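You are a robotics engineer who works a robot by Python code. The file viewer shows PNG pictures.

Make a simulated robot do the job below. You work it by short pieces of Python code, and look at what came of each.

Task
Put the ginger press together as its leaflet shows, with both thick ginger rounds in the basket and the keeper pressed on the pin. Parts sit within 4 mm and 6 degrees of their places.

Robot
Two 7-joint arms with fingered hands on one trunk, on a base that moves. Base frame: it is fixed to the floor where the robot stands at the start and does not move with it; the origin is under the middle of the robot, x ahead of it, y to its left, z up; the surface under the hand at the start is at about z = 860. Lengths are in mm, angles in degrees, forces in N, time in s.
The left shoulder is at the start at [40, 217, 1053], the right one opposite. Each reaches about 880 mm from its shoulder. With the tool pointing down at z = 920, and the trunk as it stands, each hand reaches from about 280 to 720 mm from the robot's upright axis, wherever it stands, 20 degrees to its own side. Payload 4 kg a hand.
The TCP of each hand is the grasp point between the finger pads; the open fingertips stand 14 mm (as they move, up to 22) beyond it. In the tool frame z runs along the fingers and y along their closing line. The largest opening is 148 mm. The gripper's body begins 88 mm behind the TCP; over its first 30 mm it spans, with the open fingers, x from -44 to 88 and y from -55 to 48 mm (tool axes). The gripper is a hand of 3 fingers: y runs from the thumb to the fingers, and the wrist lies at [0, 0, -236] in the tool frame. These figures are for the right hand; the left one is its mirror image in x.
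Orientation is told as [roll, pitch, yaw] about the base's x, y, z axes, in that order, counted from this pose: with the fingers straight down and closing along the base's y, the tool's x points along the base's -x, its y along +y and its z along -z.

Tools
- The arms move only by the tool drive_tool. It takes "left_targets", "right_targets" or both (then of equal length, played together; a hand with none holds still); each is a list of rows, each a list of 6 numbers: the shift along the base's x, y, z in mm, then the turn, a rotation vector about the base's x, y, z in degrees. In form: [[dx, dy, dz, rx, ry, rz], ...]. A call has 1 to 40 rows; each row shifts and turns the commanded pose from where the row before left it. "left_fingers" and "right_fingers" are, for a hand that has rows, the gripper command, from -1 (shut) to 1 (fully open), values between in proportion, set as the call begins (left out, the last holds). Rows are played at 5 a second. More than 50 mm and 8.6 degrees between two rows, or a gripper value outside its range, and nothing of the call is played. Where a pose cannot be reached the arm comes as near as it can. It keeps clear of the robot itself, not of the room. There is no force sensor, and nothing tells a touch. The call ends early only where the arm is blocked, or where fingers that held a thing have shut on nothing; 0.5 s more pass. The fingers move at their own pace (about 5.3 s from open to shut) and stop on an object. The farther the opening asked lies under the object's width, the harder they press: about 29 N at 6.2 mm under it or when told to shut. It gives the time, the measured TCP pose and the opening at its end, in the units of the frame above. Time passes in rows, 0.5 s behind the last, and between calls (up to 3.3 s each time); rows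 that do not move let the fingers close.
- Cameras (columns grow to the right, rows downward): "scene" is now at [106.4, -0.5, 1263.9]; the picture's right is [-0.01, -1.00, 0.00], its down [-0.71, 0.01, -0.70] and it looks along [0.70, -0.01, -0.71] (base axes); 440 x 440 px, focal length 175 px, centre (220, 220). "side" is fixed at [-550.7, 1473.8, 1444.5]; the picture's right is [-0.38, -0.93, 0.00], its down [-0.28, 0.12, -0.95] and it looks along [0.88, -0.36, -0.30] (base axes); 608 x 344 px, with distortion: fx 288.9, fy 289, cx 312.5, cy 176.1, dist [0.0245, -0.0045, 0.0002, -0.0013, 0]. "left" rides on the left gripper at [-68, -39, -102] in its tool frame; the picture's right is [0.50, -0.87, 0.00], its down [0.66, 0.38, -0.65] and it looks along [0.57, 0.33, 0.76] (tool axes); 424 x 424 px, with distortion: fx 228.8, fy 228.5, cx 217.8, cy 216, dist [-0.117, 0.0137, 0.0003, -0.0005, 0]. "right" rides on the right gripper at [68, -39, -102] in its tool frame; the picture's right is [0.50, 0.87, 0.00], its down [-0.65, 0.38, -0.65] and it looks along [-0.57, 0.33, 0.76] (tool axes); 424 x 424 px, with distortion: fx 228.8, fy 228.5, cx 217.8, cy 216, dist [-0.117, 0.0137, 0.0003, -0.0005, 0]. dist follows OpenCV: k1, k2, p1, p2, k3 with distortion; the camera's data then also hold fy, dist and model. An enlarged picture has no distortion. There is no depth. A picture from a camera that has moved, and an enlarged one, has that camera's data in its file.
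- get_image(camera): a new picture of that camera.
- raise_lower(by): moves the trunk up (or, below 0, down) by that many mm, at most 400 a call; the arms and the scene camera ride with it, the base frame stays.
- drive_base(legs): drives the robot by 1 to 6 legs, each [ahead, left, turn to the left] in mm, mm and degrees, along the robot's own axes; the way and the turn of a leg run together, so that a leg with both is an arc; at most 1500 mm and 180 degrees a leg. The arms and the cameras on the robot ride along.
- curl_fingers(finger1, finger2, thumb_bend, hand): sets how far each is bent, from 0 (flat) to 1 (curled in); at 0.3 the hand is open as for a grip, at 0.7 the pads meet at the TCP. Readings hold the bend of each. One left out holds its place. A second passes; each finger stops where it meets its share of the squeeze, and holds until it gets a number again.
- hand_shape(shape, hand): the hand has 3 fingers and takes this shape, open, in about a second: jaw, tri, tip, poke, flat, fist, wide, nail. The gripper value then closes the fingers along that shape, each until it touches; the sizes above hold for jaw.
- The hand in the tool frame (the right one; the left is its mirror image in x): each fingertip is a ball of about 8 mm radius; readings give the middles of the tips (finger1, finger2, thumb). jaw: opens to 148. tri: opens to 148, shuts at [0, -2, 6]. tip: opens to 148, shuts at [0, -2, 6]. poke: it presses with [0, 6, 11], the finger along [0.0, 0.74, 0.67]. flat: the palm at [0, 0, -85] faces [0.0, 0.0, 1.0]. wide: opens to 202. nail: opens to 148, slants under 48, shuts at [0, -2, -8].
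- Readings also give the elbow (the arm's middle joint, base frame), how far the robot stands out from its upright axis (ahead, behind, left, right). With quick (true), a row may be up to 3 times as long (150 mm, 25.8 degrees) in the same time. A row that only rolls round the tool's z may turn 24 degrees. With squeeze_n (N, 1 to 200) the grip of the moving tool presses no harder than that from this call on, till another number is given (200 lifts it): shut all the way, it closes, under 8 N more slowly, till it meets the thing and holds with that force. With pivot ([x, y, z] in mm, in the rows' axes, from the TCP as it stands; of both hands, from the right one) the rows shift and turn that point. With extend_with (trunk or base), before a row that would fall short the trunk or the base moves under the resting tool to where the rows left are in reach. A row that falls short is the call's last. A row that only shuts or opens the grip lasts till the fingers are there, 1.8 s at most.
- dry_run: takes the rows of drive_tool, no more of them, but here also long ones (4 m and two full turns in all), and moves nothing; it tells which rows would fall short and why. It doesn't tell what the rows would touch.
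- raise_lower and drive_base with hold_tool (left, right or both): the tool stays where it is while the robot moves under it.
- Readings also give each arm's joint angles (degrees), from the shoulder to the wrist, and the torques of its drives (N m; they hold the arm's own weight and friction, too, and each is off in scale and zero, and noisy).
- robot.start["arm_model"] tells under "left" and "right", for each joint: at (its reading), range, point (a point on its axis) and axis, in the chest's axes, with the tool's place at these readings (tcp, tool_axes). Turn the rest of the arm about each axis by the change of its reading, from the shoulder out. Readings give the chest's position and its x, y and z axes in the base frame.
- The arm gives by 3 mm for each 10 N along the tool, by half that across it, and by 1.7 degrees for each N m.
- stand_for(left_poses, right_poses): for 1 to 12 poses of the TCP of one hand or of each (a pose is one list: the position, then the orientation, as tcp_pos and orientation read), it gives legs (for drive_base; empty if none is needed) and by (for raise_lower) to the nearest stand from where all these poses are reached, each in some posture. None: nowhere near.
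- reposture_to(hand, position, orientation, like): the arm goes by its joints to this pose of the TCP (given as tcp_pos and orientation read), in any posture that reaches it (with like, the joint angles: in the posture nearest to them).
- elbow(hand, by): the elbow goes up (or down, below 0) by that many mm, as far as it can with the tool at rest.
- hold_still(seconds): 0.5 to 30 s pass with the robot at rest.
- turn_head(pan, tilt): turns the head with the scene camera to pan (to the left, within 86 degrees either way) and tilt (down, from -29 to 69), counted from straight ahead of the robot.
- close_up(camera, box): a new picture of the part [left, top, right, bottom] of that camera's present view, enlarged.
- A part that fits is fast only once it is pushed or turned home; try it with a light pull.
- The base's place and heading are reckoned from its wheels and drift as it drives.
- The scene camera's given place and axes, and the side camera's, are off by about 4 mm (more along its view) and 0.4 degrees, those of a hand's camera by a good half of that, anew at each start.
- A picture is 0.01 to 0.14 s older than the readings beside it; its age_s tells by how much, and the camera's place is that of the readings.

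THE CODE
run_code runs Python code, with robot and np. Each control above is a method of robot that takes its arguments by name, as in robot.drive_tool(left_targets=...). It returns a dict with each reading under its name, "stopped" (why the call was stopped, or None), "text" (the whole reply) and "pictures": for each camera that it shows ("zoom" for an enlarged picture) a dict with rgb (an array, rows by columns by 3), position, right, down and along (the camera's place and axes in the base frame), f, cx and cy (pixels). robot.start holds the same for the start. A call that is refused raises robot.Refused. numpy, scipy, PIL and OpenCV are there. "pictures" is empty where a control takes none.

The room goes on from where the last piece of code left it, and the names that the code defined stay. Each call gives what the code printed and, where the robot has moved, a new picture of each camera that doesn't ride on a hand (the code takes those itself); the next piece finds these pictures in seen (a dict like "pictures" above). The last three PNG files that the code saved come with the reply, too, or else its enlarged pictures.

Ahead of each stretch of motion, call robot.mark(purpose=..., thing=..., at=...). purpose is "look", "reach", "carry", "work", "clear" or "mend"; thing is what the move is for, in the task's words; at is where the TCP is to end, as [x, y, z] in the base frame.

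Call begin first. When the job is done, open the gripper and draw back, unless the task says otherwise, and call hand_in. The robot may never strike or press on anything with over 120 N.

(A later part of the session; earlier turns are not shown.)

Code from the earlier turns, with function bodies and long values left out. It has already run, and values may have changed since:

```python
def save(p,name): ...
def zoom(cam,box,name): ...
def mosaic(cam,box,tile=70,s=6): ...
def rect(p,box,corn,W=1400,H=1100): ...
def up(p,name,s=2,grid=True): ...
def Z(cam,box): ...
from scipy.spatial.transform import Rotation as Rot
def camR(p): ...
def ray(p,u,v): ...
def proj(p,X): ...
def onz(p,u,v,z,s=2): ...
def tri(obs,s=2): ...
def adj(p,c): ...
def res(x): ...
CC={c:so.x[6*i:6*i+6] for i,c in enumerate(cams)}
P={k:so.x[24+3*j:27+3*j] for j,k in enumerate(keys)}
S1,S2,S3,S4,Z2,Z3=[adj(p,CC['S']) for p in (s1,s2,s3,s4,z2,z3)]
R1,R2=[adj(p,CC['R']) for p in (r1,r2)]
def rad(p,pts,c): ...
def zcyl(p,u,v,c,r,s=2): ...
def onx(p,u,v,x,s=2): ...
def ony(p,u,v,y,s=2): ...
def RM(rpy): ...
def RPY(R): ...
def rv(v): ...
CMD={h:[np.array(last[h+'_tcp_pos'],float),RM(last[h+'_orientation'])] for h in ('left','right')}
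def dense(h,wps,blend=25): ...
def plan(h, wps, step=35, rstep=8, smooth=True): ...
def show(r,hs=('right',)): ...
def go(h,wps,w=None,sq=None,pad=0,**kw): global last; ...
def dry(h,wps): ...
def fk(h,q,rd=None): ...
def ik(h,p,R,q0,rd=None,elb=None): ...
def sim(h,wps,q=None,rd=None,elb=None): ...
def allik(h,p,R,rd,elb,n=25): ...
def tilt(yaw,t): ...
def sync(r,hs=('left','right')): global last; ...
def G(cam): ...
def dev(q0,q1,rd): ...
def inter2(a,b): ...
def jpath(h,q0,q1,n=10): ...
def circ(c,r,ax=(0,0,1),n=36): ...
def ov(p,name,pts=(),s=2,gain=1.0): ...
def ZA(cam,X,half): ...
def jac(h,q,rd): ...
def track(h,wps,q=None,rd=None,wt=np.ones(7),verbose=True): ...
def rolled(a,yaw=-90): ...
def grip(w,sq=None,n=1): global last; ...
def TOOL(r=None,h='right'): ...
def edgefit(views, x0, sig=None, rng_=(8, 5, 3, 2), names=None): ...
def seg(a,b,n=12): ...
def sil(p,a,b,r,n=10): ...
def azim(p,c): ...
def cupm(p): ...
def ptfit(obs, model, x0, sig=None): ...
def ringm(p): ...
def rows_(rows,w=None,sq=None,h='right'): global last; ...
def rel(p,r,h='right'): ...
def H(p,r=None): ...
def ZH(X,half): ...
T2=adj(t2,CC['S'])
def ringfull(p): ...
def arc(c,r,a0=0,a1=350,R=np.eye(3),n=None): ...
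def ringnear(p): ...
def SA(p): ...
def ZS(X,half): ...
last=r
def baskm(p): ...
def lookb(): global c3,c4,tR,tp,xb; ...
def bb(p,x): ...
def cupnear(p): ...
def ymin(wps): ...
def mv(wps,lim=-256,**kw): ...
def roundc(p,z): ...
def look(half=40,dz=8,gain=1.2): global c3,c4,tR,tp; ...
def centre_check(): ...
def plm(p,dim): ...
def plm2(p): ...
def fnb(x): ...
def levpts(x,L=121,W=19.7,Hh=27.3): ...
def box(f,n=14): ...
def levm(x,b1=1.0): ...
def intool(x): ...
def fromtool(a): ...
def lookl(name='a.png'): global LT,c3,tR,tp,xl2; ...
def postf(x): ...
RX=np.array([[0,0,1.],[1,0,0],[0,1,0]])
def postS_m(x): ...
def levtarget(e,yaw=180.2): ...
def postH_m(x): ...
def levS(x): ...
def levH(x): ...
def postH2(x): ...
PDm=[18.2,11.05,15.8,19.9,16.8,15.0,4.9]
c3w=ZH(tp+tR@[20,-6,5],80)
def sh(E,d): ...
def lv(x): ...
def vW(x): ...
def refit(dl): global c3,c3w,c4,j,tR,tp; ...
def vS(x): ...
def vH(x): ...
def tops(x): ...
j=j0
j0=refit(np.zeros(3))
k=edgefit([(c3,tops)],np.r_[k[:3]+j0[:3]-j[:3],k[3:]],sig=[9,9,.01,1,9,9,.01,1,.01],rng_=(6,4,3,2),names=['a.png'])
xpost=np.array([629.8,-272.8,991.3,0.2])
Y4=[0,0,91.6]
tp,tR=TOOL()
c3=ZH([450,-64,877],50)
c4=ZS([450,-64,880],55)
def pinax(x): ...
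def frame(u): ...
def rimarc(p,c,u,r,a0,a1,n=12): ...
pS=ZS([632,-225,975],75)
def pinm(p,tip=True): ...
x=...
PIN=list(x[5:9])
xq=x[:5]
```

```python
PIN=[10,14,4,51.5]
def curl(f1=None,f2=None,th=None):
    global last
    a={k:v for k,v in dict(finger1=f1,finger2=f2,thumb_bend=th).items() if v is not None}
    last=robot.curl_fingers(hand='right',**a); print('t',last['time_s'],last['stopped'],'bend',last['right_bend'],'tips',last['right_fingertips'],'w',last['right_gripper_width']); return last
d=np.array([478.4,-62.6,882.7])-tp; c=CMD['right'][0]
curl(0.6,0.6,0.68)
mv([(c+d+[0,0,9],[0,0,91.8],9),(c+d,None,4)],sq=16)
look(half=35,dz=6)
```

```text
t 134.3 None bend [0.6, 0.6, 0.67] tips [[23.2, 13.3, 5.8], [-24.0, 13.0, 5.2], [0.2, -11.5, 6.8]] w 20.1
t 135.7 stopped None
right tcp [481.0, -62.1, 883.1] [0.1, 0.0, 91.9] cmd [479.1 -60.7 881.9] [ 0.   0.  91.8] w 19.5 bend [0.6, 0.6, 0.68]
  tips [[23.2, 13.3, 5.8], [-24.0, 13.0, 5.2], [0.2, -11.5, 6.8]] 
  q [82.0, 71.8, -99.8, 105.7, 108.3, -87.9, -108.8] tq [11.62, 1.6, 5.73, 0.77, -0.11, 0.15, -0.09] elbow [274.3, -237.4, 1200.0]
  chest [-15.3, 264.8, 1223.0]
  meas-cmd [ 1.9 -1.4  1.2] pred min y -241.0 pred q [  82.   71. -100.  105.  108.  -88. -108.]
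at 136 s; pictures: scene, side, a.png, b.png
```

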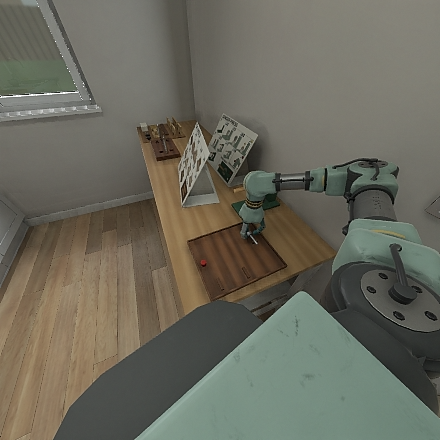

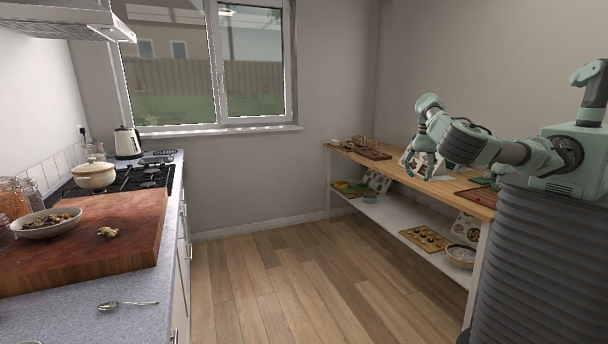

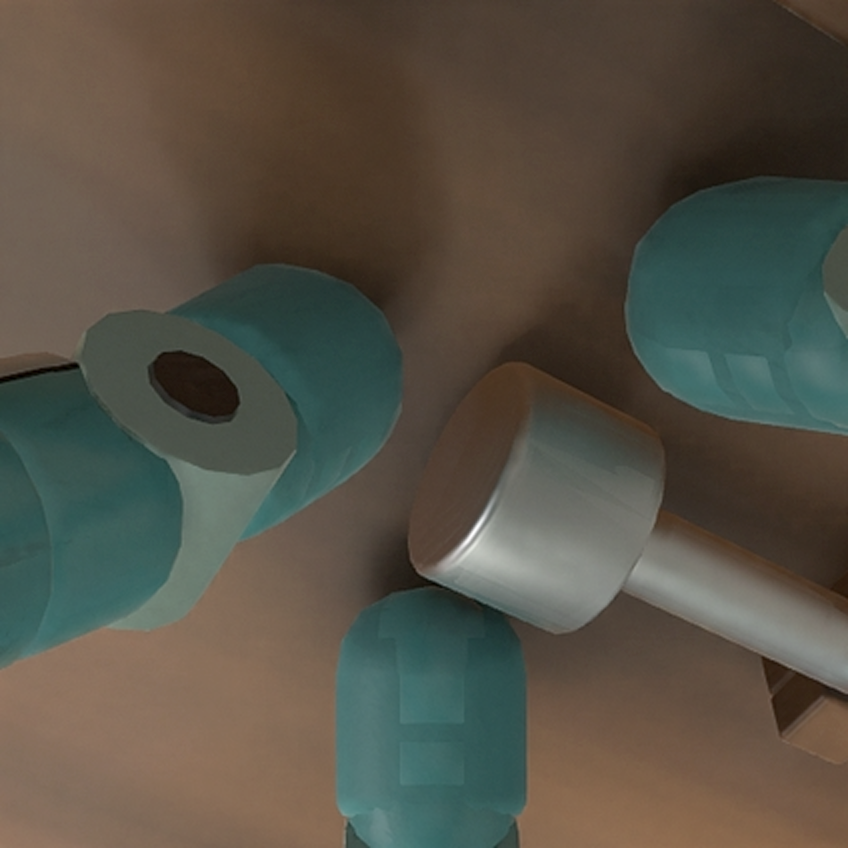

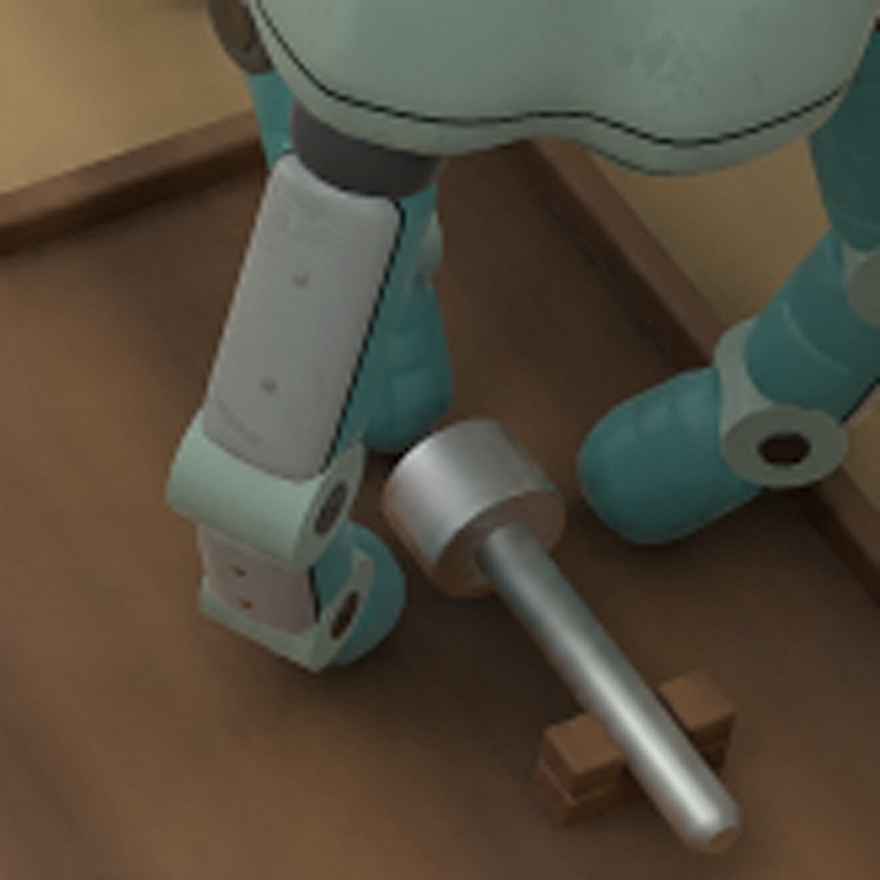

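```python
def pinm(p,tip=True,s0=8):
    def fn(x):
        rh,lh,rs,ls=PIN if len(x)==5 else x[5:9]; u=pinax(x); c=np.array(x[:3]); back=(p['position']-c+lh*u)@u<0
        E=sil(p,c-(lh-1)*u,c-u,rh,8)+sil(p,c+s0*u,c+(ls-3)*u,rs,20)
        E+=[rimarc(p,c-(lh-.3)*u,u,rh-.5,110,250),rimarc(p,c-.3*u,u,rh-.5,-70,70)] if back else [rimarc(p,c-(lh-.3)*u,u,rh-.3,-70,70)]
        if tip: E+=[rimarc(p,c+ls*u,u,2.8,-70,70,6)]
        return E
    return fn
def pin_intool(x): return tR.T@(x[:3]-tp),tR.T@pinax(x)
def pin_from(a):
    u=tR@a[1]; return np.r_[tp+tR@a[0],np.degrees(np.arctan2(u[1],u[0])),np.degrees(np.arcsin(u[2]))]
def lookp(rg=(8,5,3,2)):
    global tp,tR,c3,c4,xq,QT
    tp,tR=TOOL(); c3=ZH(tp+tR@[0,32,6],48); c4=ZS(tp+tR@[0,32,6],55)
    xq=edgefit([(c3,pinm(c3))],pin_from(QT),sig=[3,3,1,5,2],rng_=rg,names=['a.png']); QT=pin_intool(xq); print('in tool',QT[0],np.degrees(QT[1][[0,2]])); ov(c4,'b.png',pinm(c4)(xq),gain=1.3)
QT=(np.array([0,16.8,5.3]),np.array([0,1.,0])); lookp()
curl(0.68,0.68,0.70); QT=(QT[0]-[0,2,0],QT[1]); lookp()
```

```text
fit [ 463.12  -62.55  878.71 -178.88   -0.74] med res 0.25 n 88
in tool [-0.15 17.88  4.42] [-0.78  0.84]
t 136.9 None bend [0.63, 0.64, 0.7] tips [[16.2, 9.1, 9.1], [-16.6, 7.8, 8.6], [-0.4, -8.7, 5.8]] w 8.8
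fit [ 459.95  -60.51  873.75 -177.97    2.24] med res 0.25 n 74
in tool [-2.03 18.66 10.62] [ 0.13 -2.04]
at 137 s; pictures: scene, side, a.png, b.png
```

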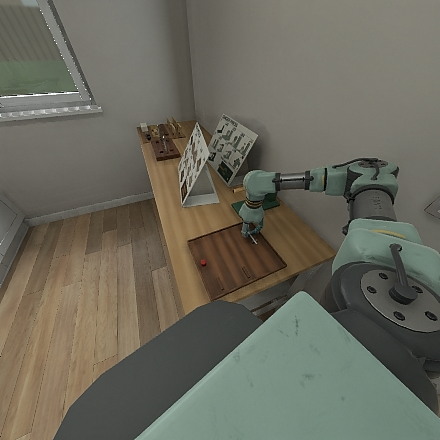

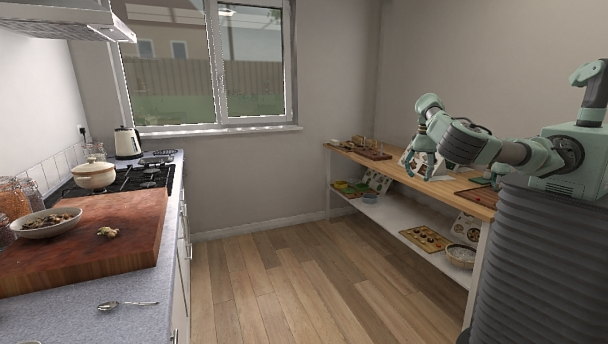

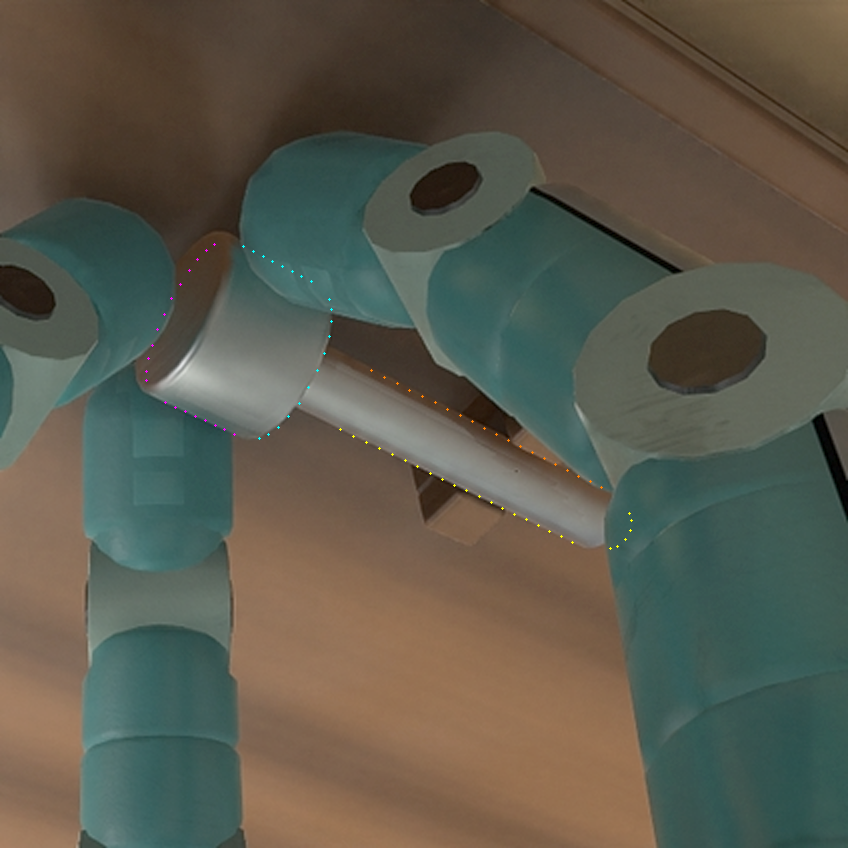

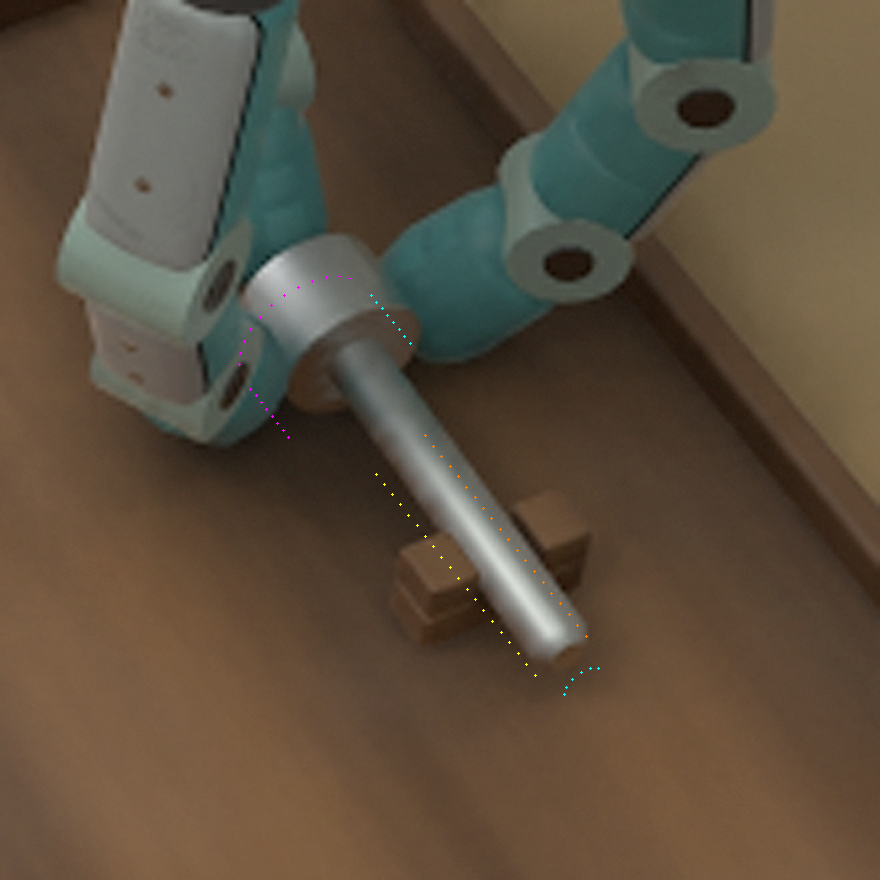

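```python
robot.mark(purpose='carry',thing='pin',at=[596,-272,998])
rows_([(0,0,2),(0,0,4),(0,0,6),(1,0,8)])
def pinH(p,s1=40):
    def fn(x):
        rh,lh,rs,ls=PIN; u=pinax(x); c=np.array(x[:3])
        return sil(p,c-(lh-1)*u,c-u,rh,8)[:1]+sil(p,c+4*u,c+s1*u,rs,24)+[rimarc(p,c-(lh-.3)*u,u,rh-.5,110,250),rimarc(p,c-.3*u,u,rh-.5,-70,70)]
    return fn
so_=np.array([0.5,1.4,0])
def lookp(rg=(8,5,3,2),zs=.3):
    global tp,tR,c3,c4,xq,QT,so_
    tp,tR=TOOL(); c3=ZH(tp+tR@[0,32,6],48); c4=ZS(tp+tR@[0,32,6],55)
    def fs(x): E=pinm(c4)(x[:5]); return sh([E[2],E[3],E[-1]],x[5:])
    x=edgefit([(c3,lambda x:pinH(c3)(x[:5])),(c4,fs)],np.r_[pin_from(QT),so_],sig=[1,3,zs,5,5,2,2,2],rng_=rg,names=['a.png','b.png']); xq=x[:5]; so_=x[5:]; QT=pin_intool(xq); print('in tool',QT[0],np.degrees(QT[1][[0,2]]))
QT=(np.array([0,16.8,7]),np.array([0,1.,0])); lookp()
```

```text
t 138.2 stopped None
right tcp [481.3, -61.9, 902.6] [0.0, 0.0, 91.9] cmd [480.1 -60.7 901.9] [ 0.   0.  91.8] w 8.1 bend [0.63, 0.64, 0.7]
  tips [[17.2, 7.5, 9.9], [-15.3, 7.0, 8.8], [-0.4, -8.7, 5.8]] 
  q [84.4, 72.3, -99.1, 106.8, 111.1, -91.4, -107.3] tq [12.59, 1.03, 6.06, 0.73, 0.04, -0.05, -0.09] elbow [274.1, -240.5, 1207.7]
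  chest [-14.6, 266.1, 1224.2]
fit [ 465.78  -63.98  895.56 -177.55    5.4    -0.39    1.8    -5.35] med res 0.70 n 82
in tool [ 1.56 15.58  7.04] [ 0.55 -5.39]
at 138 s; pictures: scene, side, a.png, b.png
```

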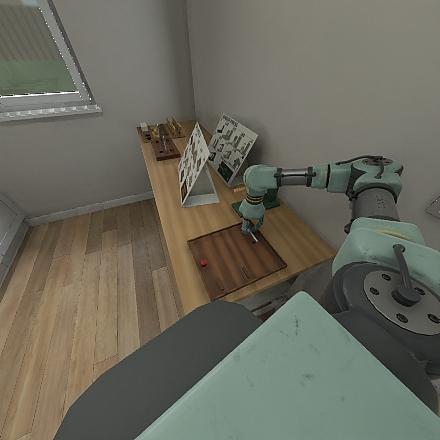

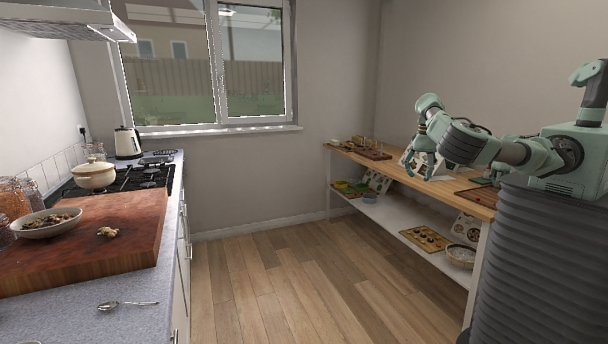

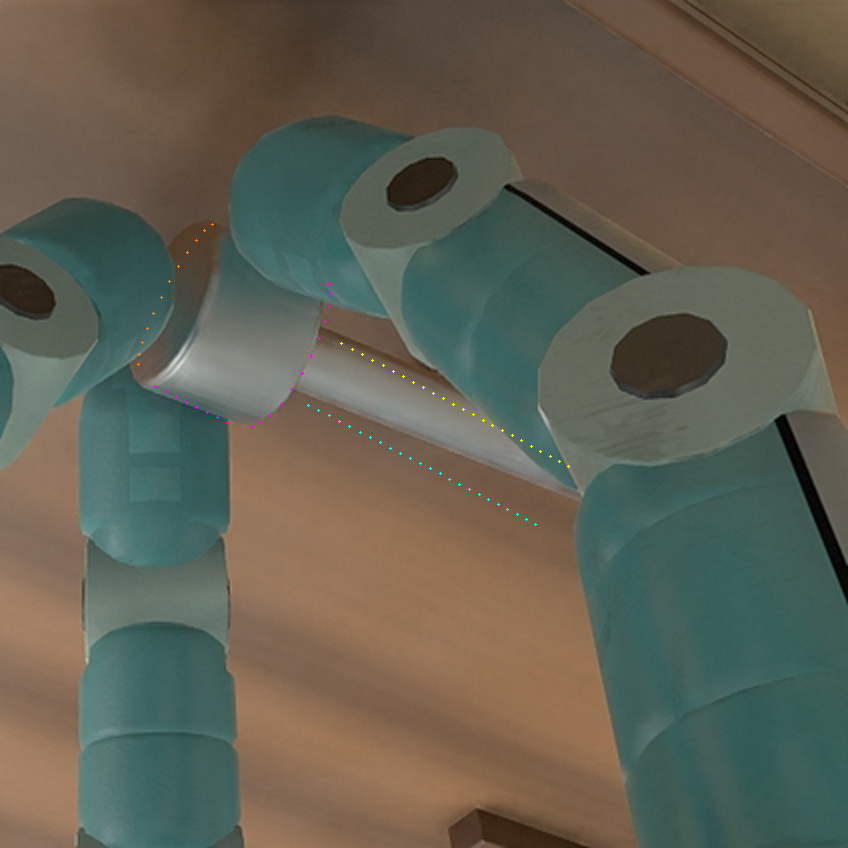

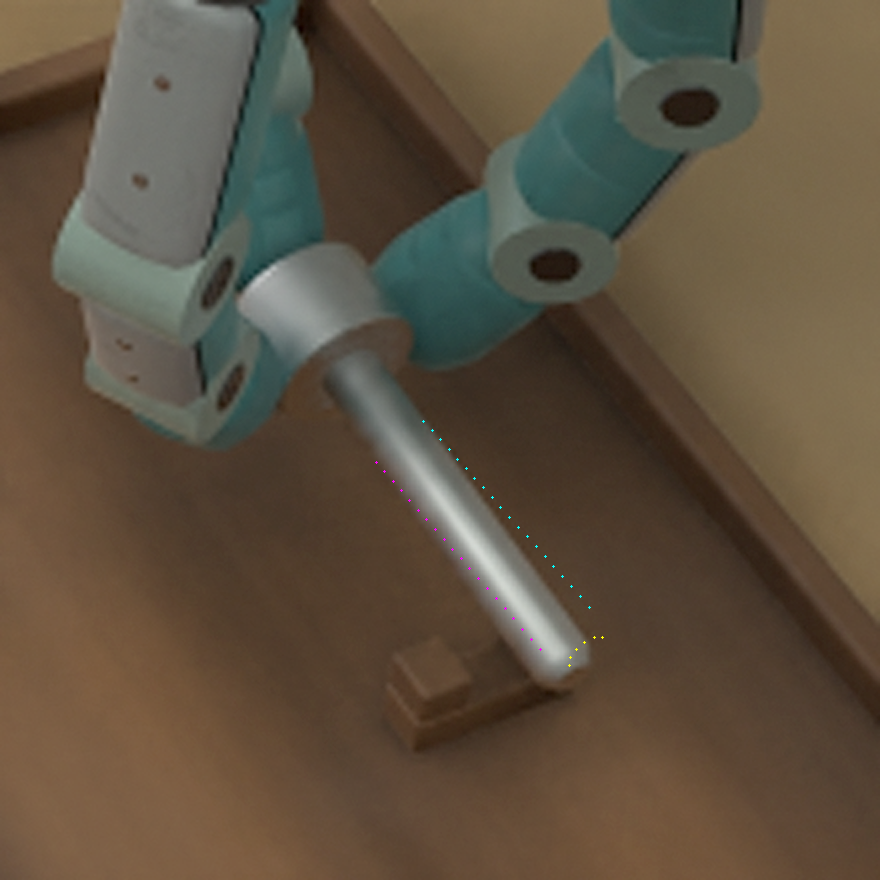

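```python
def pinman(hl,hu,sl,sr,stip,hrim,z=7.8):
    def mod(p,x):
        rh,lh,rs,ls=PIN; u=pinax(x); c=np.array(x[:3])+(x[5:8] if p is c4 else 0)
        return sil(p,c-5*u,c+(ls+5)*u,rs,24)+[rimarc(p,c+ls*u,u,2.8,-90,90,12),rimarc(p,c-.3*u,u,rh-.5,-90,90,30)]
    x0=np.r_[pin_from((np.array([1,15.6,z]),np.array([0,1.,0]))),0,0,0]
    def which(p,pt): return int(np.argmin([np.linalg.norm(proj(p,e)*2-pt,axis=1).min() for e in mod(p,x0)[:2]]))
    ih=0; E=mod(c4,x0); i4=int(np.argmin([(proj(c4,e).mean(0)@(np.mean(sr,0)-np.mean(sl,0))) for e in E[:2]]))
    return ptfit([(c3,0,hl),(c3,1,hu),(c3,3,hrim),(c4,i4,sl),(c4,1-i4,sr),(c4,2,stip)],mod,x0,sig=[3,3,.3,20,20,2,2,2])
x=pinman([(293,390),(440,445),(578,496)],[(320,328),(420,369)],[(324,385),(538,675)],[(371,360),(588,648)],[(566,670)],[(310,365),(280,405)])
def fs(x): E=pinm(c4)(x[:5]); return sh([E[2],E[3],E[-1]],x[5:])
x=edgefit([(c3,lambda x:pinH(c3)(x[:5])),(c4,fs)],x,sig=[1,1,.3,5,5,2,2,2],rng_=(3,2),names=['a.png','b.png']); xq=x[:5]; QT=pin_intool(xq); print(QT[0],np.degrees(QT[1][[0,2]]))
```

```text
ptfit [ 466.59  -63.46  894.55 -176.35   -4.97    1.82    1.06   -3.56] rms 2.28
fit [ 466.49  -63.44  893.99 -177.34   -4.68    1.72    0.08   -3.68] med res 0.19 n 113
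[ 1.04 14.85  8.61] [0.76 4.68]
at 138 s; pictures: a.png, b.png
```

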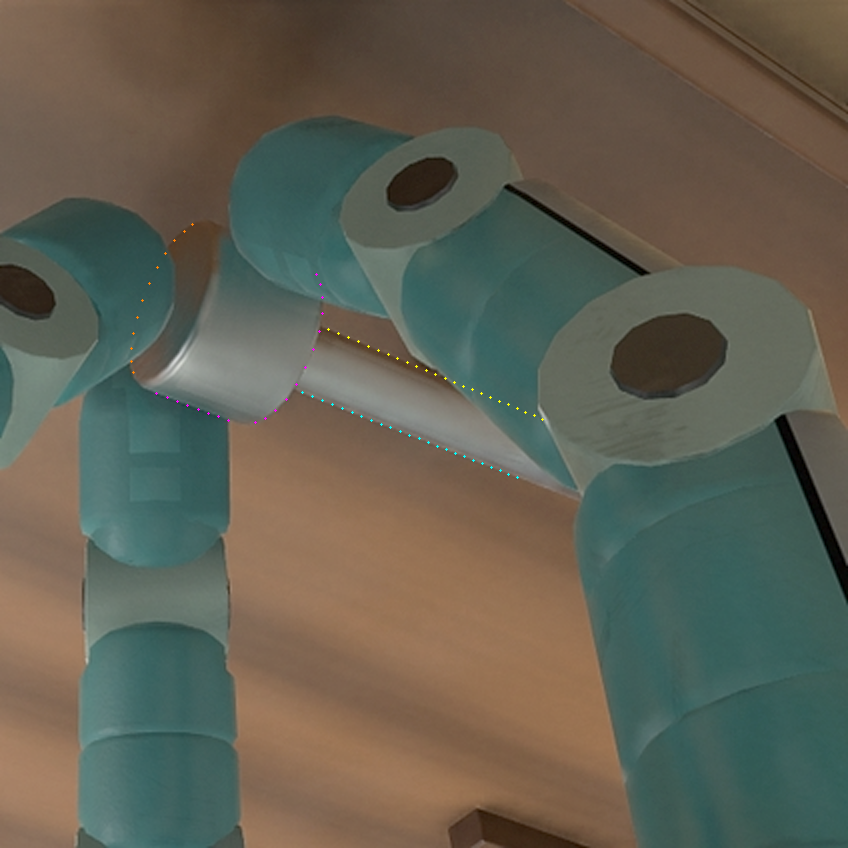

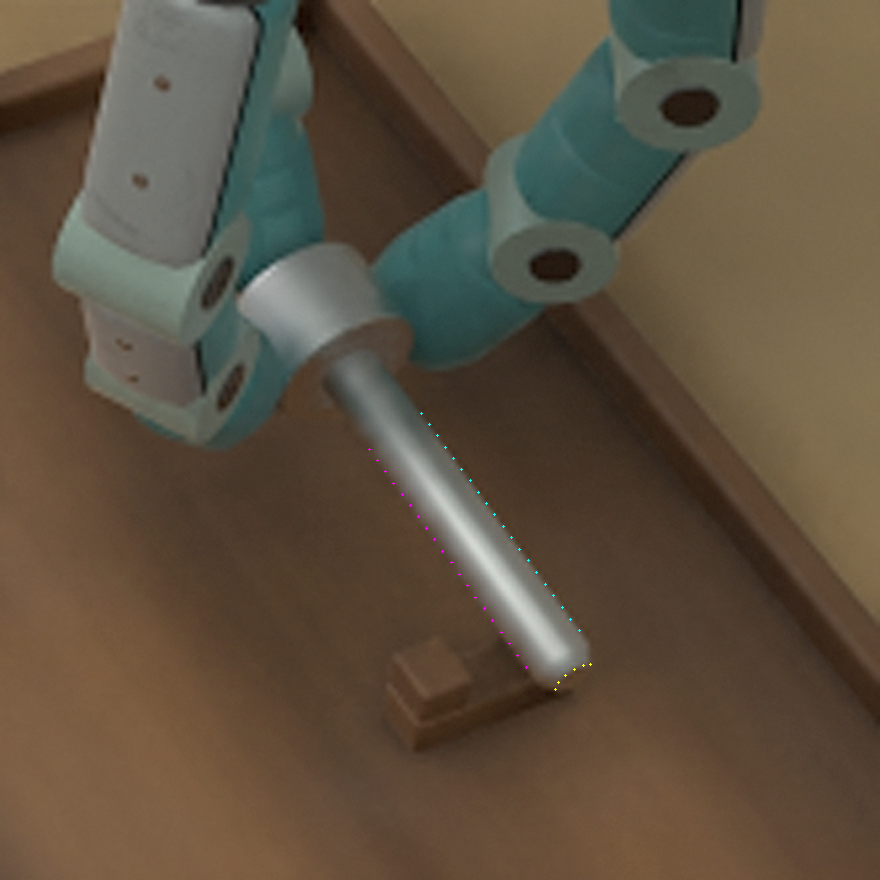

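```python
def align(R,u,tgt):
    a=R@u; v=np.cross(a,tgt); return Rot.from_rotvec(v/np.linalg.norm(v)*np.arcsin(np.linalg.norm(v))).as_matrix()@R
AX=rv([0,0,0.2])@np.array([1.,0,0])
Rp=align(rolled(15),QT[1],AX); pp=xpost[:3]+[1,-.5,0]-AX*(18.2+10+51.5)-Rp@QT[0]; print(pp,RPY(Rp))
W=[([492,-62,925],[0,0,75],12),([520,-110,975],[0,0,0],20),([525,-230,1000],rolled(12,-78),20),(pp-[-.8,-.5,.6],Rp,12)]
print(ymin(W)[2]); mv(W,rstep=8.2)
tp,tR=TOOL(); c3=ZH(tp+tR@[0,55,6],70); c4=ZS(tp+tR@[0,55,6],60); xq=pin_from(QT)
def postN(x):
    f=postf(x); xo,xi,yl,yr,zt,zf,rh=PDm
    return [seg(f(-xo,yl,zt),f(-xo,-yr,zt)),seg(f(-xo,-yr,zt),f(-xo,-yr,-70),24),seg(f(-xo,yl,zt),f(-xo,yl,-70),24),seg(f(xo,yl,-zf-8),f(xo,yl,-70),20),seg(f(xo,yl,zt),f(xo,-yr,zt)),arc(f(-xo,0,0),rh,R=RX,n=24)]
ov(c3,'a.png',[np.vstack(pinm(c3)(xq)),np.vstack(postN(xpost))],gain=1.3); ov(c4,'b.png',[np.vstack(pinm(c4)(xq)),np.vstack(postN(xpost))],gain=1.3)
```

```text
[ 535.58 -272.54  998.64] [  4.89 -14.96 -90.59]
[492. -62. 925.] [ 0.  0. 75.] q [  88.   71. -100.  104.  115.  -95.  -91.] elbow [ 280. -236. 1215.] min y -240
[ 520. -110.  975.] [0. 0. 0.] q [ 100.   72. -105.   94.  124. -101.  -25.] elbow [ 274. -240. 1240.] min y -240
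[ 525. -230. 1000.] [ -3. -12. -78.] q [ 108.   75. -113.   85.  119. -109.   44.] elbow [ 256. -251. 1252.] min y -253
[ 536. -272.  998.] [  5. -15. -91.] q [ 108.   77. -113.   82.  111. -102.   49.] elbow [ 243. -259. 1246.] min y -259

[492. -62. 925.] [ 0.  0. 75.] q [  88.   71. -100.  104.  115.  -95.  -91.] elbow [ 280. -236. 1215.] min y -240
[ 520. -110.  975.] [0. 0. 0.] q [ 100.   72. -105.   94.  124. -101.  -25.] elbow [ 274. -240. 1240.] min y -240
[ 525. -230. 1000.] [ -3. -12. -78.] q [ 108.   75. -113.   85.  119. -109.   44.] elbow [ 256. -251. 1252.] min y -253
[ 536. -272.  998.] [  5. -15. -91.] q [ 108.   77. -113.   82.  111. -102.   49.] elbow [ 243. -259. 1246.] min y -259

Traceback (most recent call last):
  File "code77", line 6, in <module>
    print(ymin(W)[2]); mv(W,rstep=8.2)
                       ~~^^^^^^^^^^^^^
  File "code44", line 8, in mv
    if y<lim: print(t); raise Exception('elbow too near the wall')
                        ^^^^^^^^^^^^^^^^^^^^^^^^^^^^^^^^^^^^^^^^^^
Exception: elbow too near the wall
at 138 s; pictures: none, as the robot has not moved
```

```python
for a in (25,30,35):
    Rp=align(rolled(a),QT[1],AX); pp=xpost[:3]+[1,-.5,0]-AX*(18.2+8+51.5)-Rp@QT[0]
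    W=[([495,-60,925],[0,0,75],12),([528,-105,975],[0,0,0],20),([530,-225,1000],rolled(a-5,-72),20),(pp-[-.8,-.5,.6],Rp,12)]
    y=ymin(W)[0]; print(a,y)
    if y>=-247: break
mv(W,rstep=8.2)
tp,tR=TOOL(); c3=ZH(tp+tR@[0,55,6],70); c4=ZS(tp+tR@[0,55,6],60); xq=pin_from(QT)
def postN(x):
    f=postf(x); xo,xi,yl,yr,zt,zf,rh=PDm
    return [seg(f(-xo,yl,zt),f(-xo,-yr,zt)),seg(f(-xo,-yr,zt),f(-xo,-yr,-70),24),seg(f(-xo,yl,zt),f(-xo,yl,-70),24),seg(f(xo,yl,-zf-8),f(xo,yl,-70),20),seg(f(xo,yl,zt),f(xo,-yr,zt)),arc(f(-xo,0,0),rh,R=RX,n=24)]
ov(c3,'a.png',[np.vstack(pinm(c3)(xq)),np.vstack(postN(xpost))],gain=1.3); ov(c4,'b.png',[np.vstack(pinm(c4)(xq)),np.vstack(postN(xpost))],gain=1.3)
```

```text
25 -252.0
30 -248.0
35 -243.0
t 144.2 stopped None
right tcp [538.8, -272.6, 996.4] [5.1, -34.7, -90.6] cmd [ 538.37 -269.59  997.22] [  5.21 -34.96 -90.73] w 8.0 bend [0.63, 0.64, 0.7]
  tips [[16.4, 6.6, 10.7], [-15.2, 7.1, 8.4], [-0.4, -8.7, 5.8]] 
  q [108.3, 73.0, -120.0, 92.1, 98.5, -111.2, 67.9] tq [11.85, -4.72, 5.97, -0.08, -0.57, -0.36, -0.18] elbow [266.9, -243.3, 1248.2]
  chest [-14.1, 265.2, 1222.7]
  meas-cmd [ 0.43 -3.01 -0.82] pred min y -243.0 pred q [ 107.   72. -119.   92.   98. -111.   68.]
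at 144 s; pictures: scene, side, a.png, b.png
```

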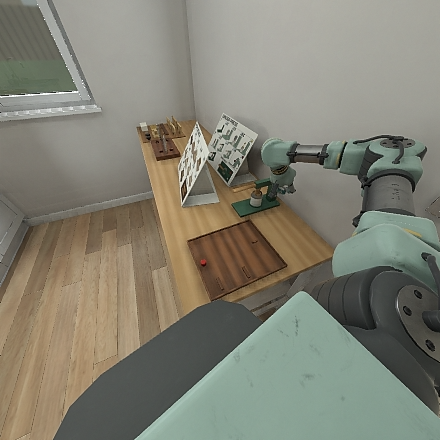

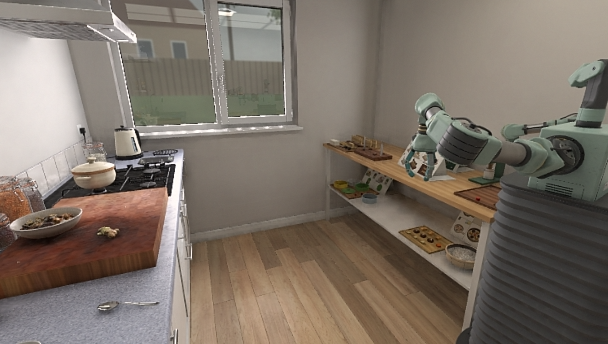

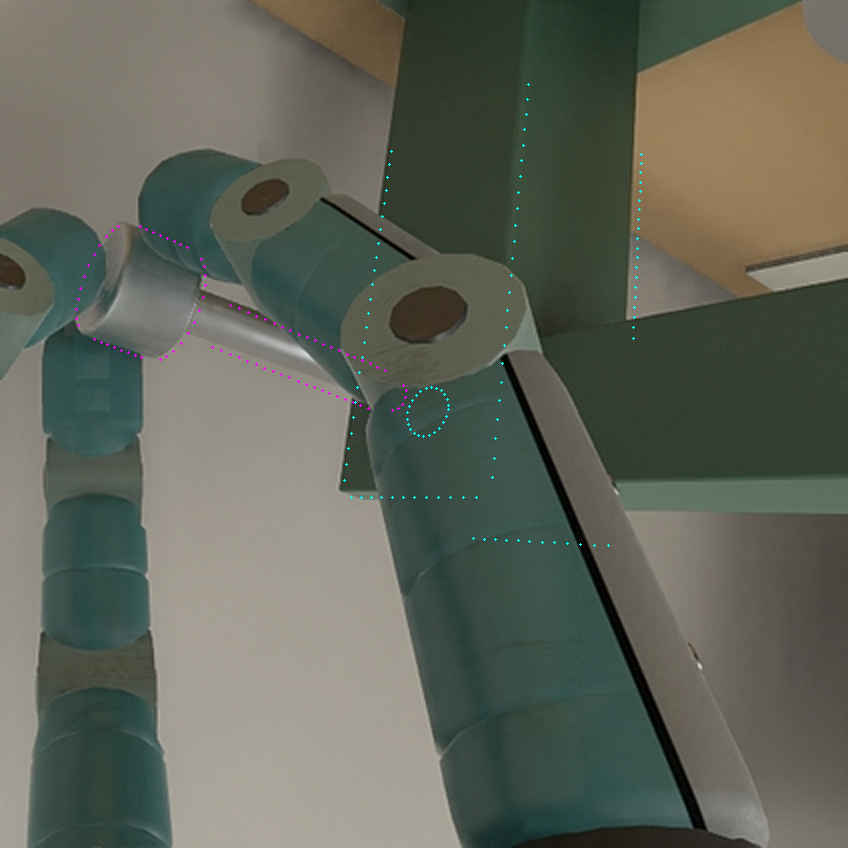

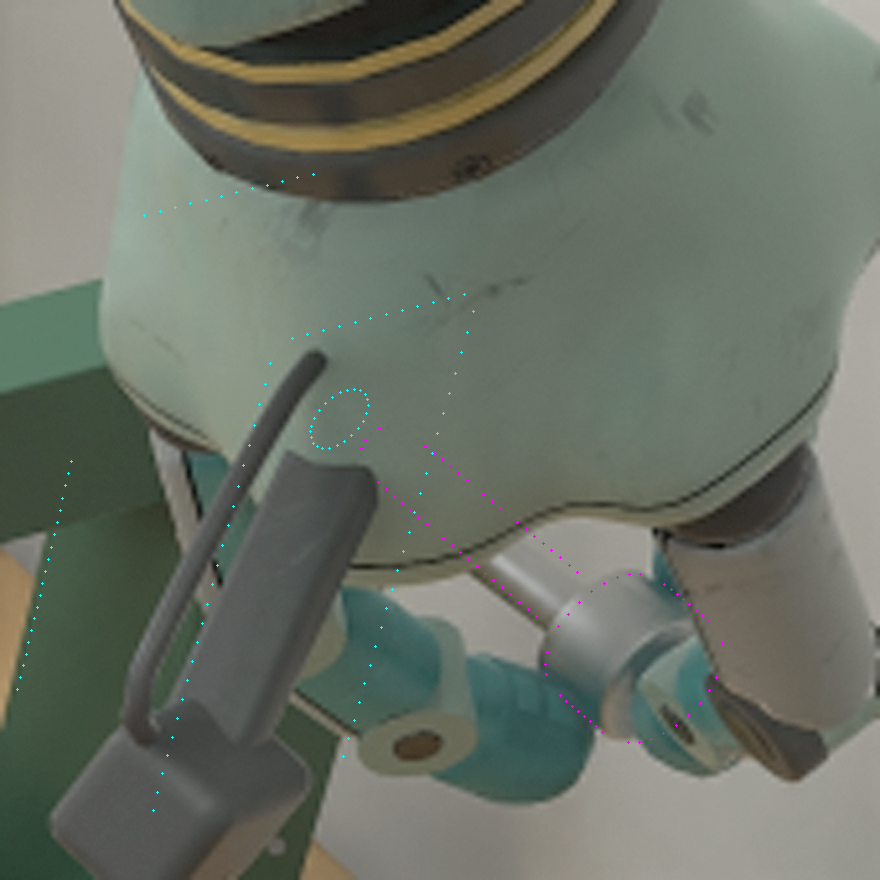

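```python
cw=H(Z('right',[124,40,424,340])); 
def standm(x):
    f=postf(x); zb=-114.2
    return postN(x)+[seg(f(-49.2,-28.5,zb),f(-49.2,195,zb),30),seg(f(49.2,-28.5,zb),f(49.2,195,zb),30),seg(f(-49.2,-28.5,zb),f(49.2,-28.5,zb),20),arc(f(0,85,zb+6),33.2),seg(f(-18.2,15.8,zb),f(-18.2,-19.9,zb)),seg(f(-18.2,15.8,zb),f(18.2,15.8,zb))]
ov(cw,'a.png',[np.vstack(standm(xpost))],gain=1.4)
cd=adj(ZA('side',[590,-272,991],50),CC['D']); ov(cd,'b.png',gain=1.4)
```

```text
at 144 s; pictures: a.png, b.png
```

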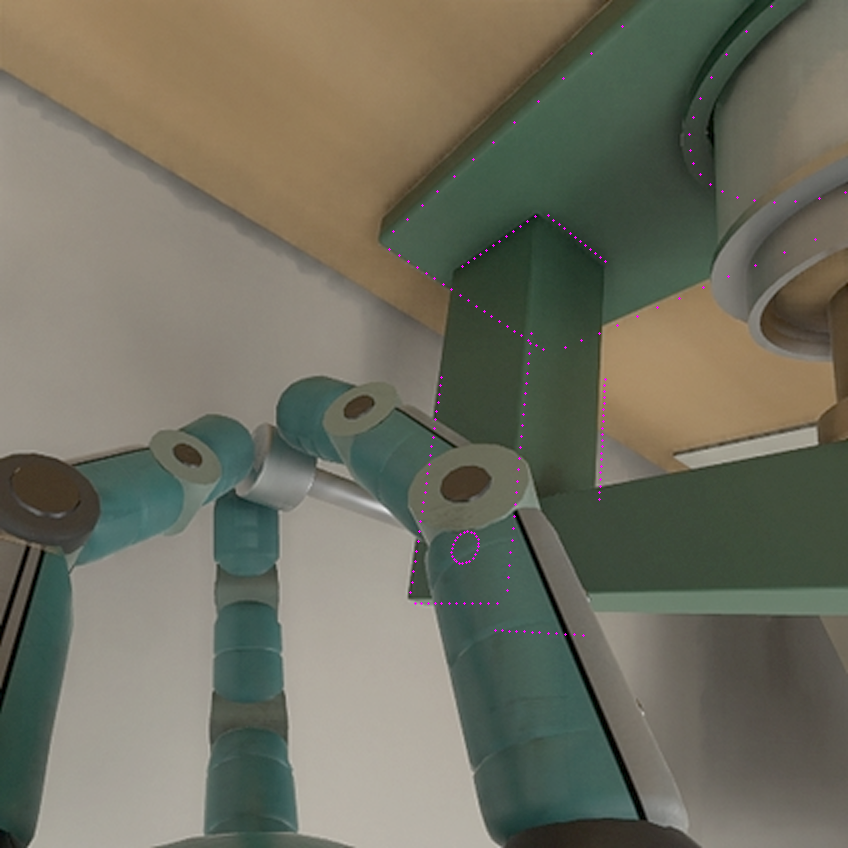

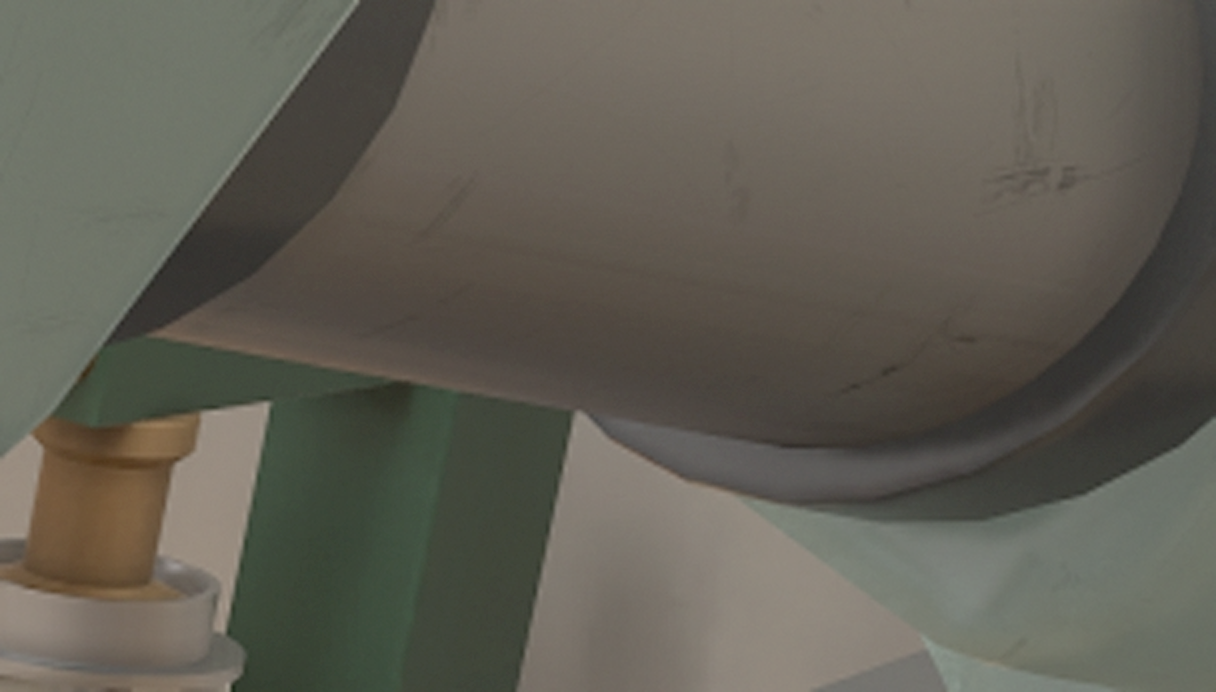

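```python
def standS(p,d,pose):
    x=np.r_[pose,d[:7]]; f=postf(pose); xo,xi,yl,yr,zt,zf,rh,zb,yc=d; E=postS_m(x)
    E+=[seg(f(-xo,yl,-zb),f(-xo,-yr,-zb)),seg(f(-xo,yl,-zb),f(xo,yl,-zb))]+ringfull(p)(np.r_[f(0,yc,-zb+5.9),28.15,33.15,5.9]); return E
d0=np.r_[PDm,114.3,85]
vs=[(T2,P['hole']+[19,-2,0]),(Z3,P['hole']+[18.5,0,0]),(S4,P['hole']+[18.5,0,0])]
def mk(i): return lambda x: standS(vs[i][0],x[:9],np.r_[x[10+3*i:13+3*i],x[9]])[:(17 if i==2 else 99)]
def r1m(x):
    f=postf(np.r_[x[19:22],x[9]]); xo,xi,yl,yr,zt,zf,rh,zb,yc=x[:9]
    return postH_m(np.r_[x[19:22],x[9],x[:7]])+[arc(f(-xo,0,0),rh,R=RX,n=24),arc(f(xi,0,0),rh,R=RX,n=24),seg(f(-xo,yl,-zb),f(-xo,-yr,-zb)),seg(f(-xo,yl,-zb),f(-xo,yl,zt),20),seg(f(-xo,-yr,-zb),f(-xo,-yr,zt),20)]+ringfull(R1)(np.r_[f(0,yc,-zb+5.9),28.15,33.15,5.9])
xx=edgefit([(vs[i][0],mk(i)) for i in range(3)]+[(R1,r1m)],np.r_[d0,0.2,vs[0][1],vs[1][1],vs[2][1],vs[2][1]],sig=[1]*9+[.3]+[.5]*12,rng_=(5,3,2)); SD=xx[:9]
def standH(x):
    R=rv(x[3:6]); f=lambda a,b,c:x[:3]+R@[a,b,c]; xo,xi,yl,yr,zt,zf,rh,zb,yc=SD
    return [seg(f(-xo,-yr,zt),f(-xo,-yr,-3)),seg(f(-xo,-yr,zt),f(-xo,-12,zt),8),seg(f(-xo,-yr,-55),f(-xo,-yr,-zb),20),seg(f(-xo,yl,-42),f(-xo,yl,-zb),20),seg(f(xo,yl,-30),f(xo,yl,-zb),24),seg(f(-xo,yl,-zb),f(-xo,-yr,-zb)),seg(f(-xo,yl,-zb),f(xo,yl,-zb)),arc(f(0,yc,-zb+5.9),33.15,165,215,R,n=14),arc(f(0,yc,-zb),33.15,170,205,R,n=10)]
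xs=edgefit([(cw,standH),(c3,lambda x:standH(x)[:2])],np.r_[xpost[:3]+[0,-1,-1],0,0,0.2],sig=[3,3,3,.2,.2,.2],rng_=(4,3,2),names=['a.png',None]); print(xs)
def fs(x): rh,lh,rs,ls=PIN; u=pinax(x); c=x[:3]+x[5:]; return sil(c4,c+8*u,c+20*u,rs,10)+[rimarc(c4,c-.3*u,u,rh-.3,-70,70)]
x=edgefit([(c3,lambda x:pinH(c3,30)(x[:5])+sil(c3,x[:3]+30*pinax(x),x[:3]+41*pinax(x),4,8)[:1]),(c4,fs)],np.r_[pin_from(QT)+[0,0,0,0,-1],0,0,0],sig=[1,.3,.3,.7,.7,2,2,2],rng_=(4,3,2),names=['b.png','c.png']); xq=x[:5]; QT2=pin_intool(xq); print(QT2[0],np.degrees(QT2[1][[0,2]]))
tip=xq[:3]+51.5*pinax(xq); print('hole-tip',xs[:3]+[-SD[0],0,0]-tip,'hole-head',xs[:3]-xq[:3])
```

```text
fit [  18.52   11.04   15.76   19.91   16.94   14.71    4.86  113.76   85.13    0.18  631.74 -270.09  990.66  631.24 -267.95  990.46  631.56 -268.12  990.35
  631.2  -268.18  990.4 ] med res 0.24 n 1012
fit [ 631.22 -275.07  989.61   -0.      0.39    0.17] med res 0.25 n 146
[ 631.22 -275.07  989.61   -0.      0.39    0.17]
fit [ 553.96 -276.13  989.35    1.8    -1.67    1.3     0.63    0.1 ] med res 0.25 n 114
[ 1.25 14.45  9.03] [2.92 5.09]
hole-tip [ 7.29 -0.56  1.76] hole-head [77.26  1.06  0.26]
at 144 s; pictures: a.png, b.png, c.png
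```

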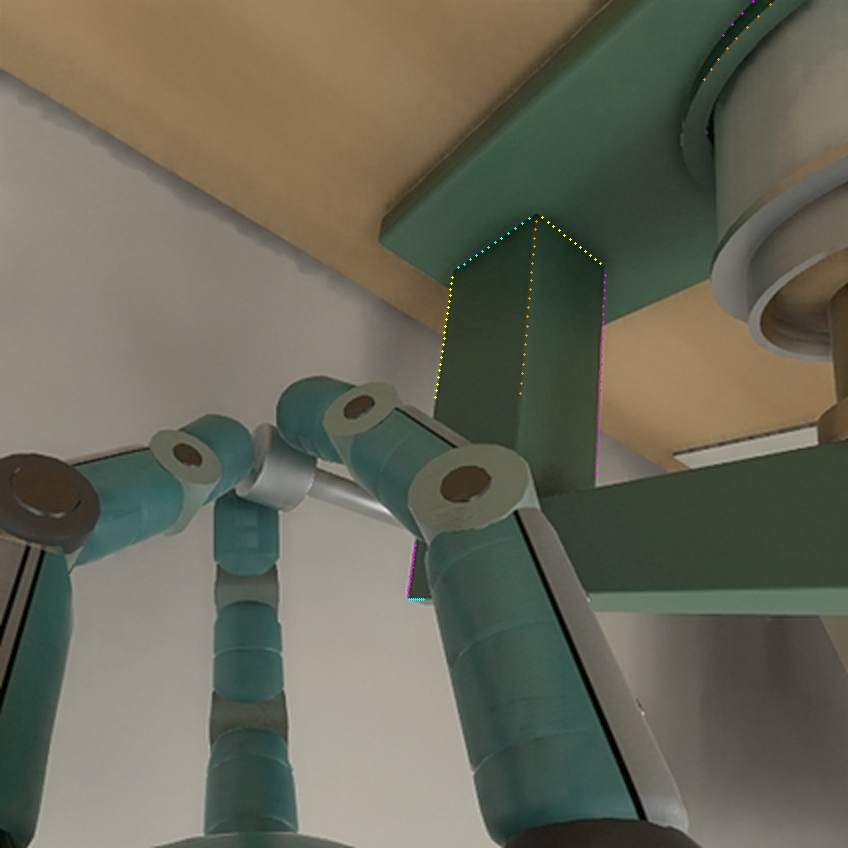

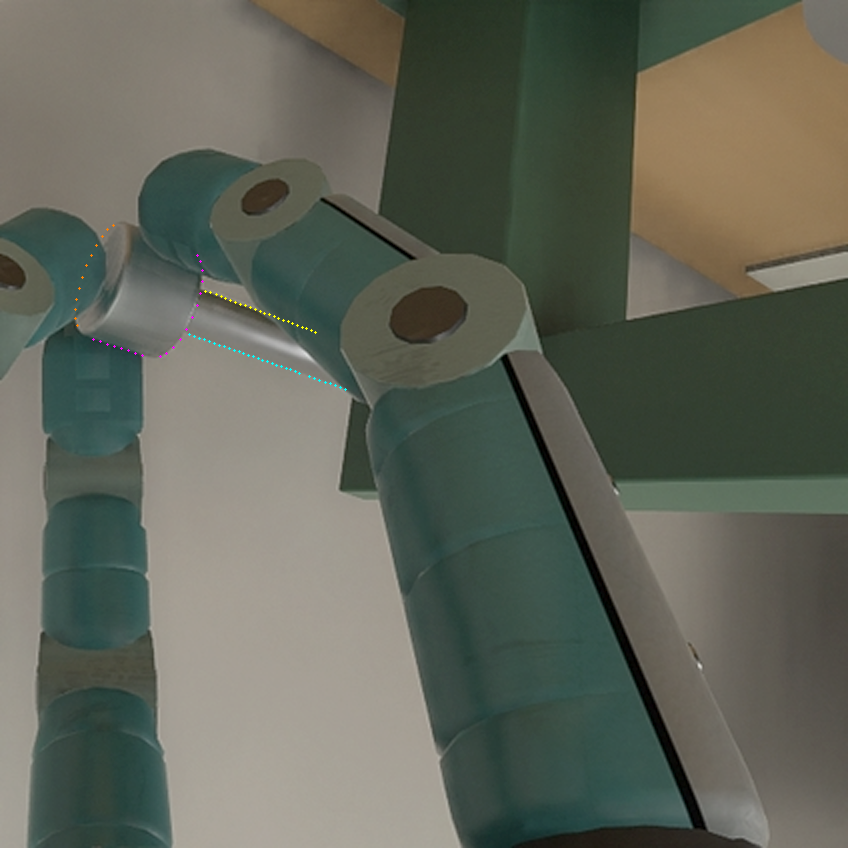

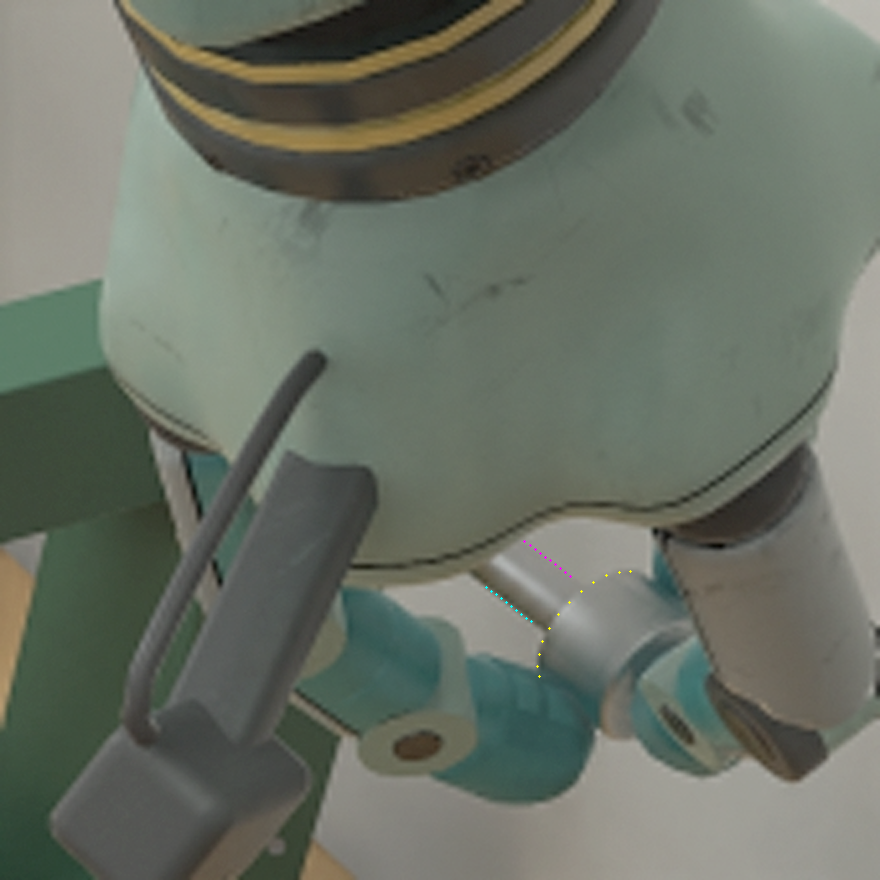

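```python
ch=ZH(xq[:3]-5*pinax(xq),20); ov(ch,'a.png',gain=1.3)
cs=ZS(xq[:3]+3*pinax(xq),25); ov(cs,'b.png',gain=1.3)
ov(ZH(tp+tR@[0,32,6],48),'c.png',gain=1.3)
```

```text
at 144 s; pictures: a.png, b.png, c.png
```

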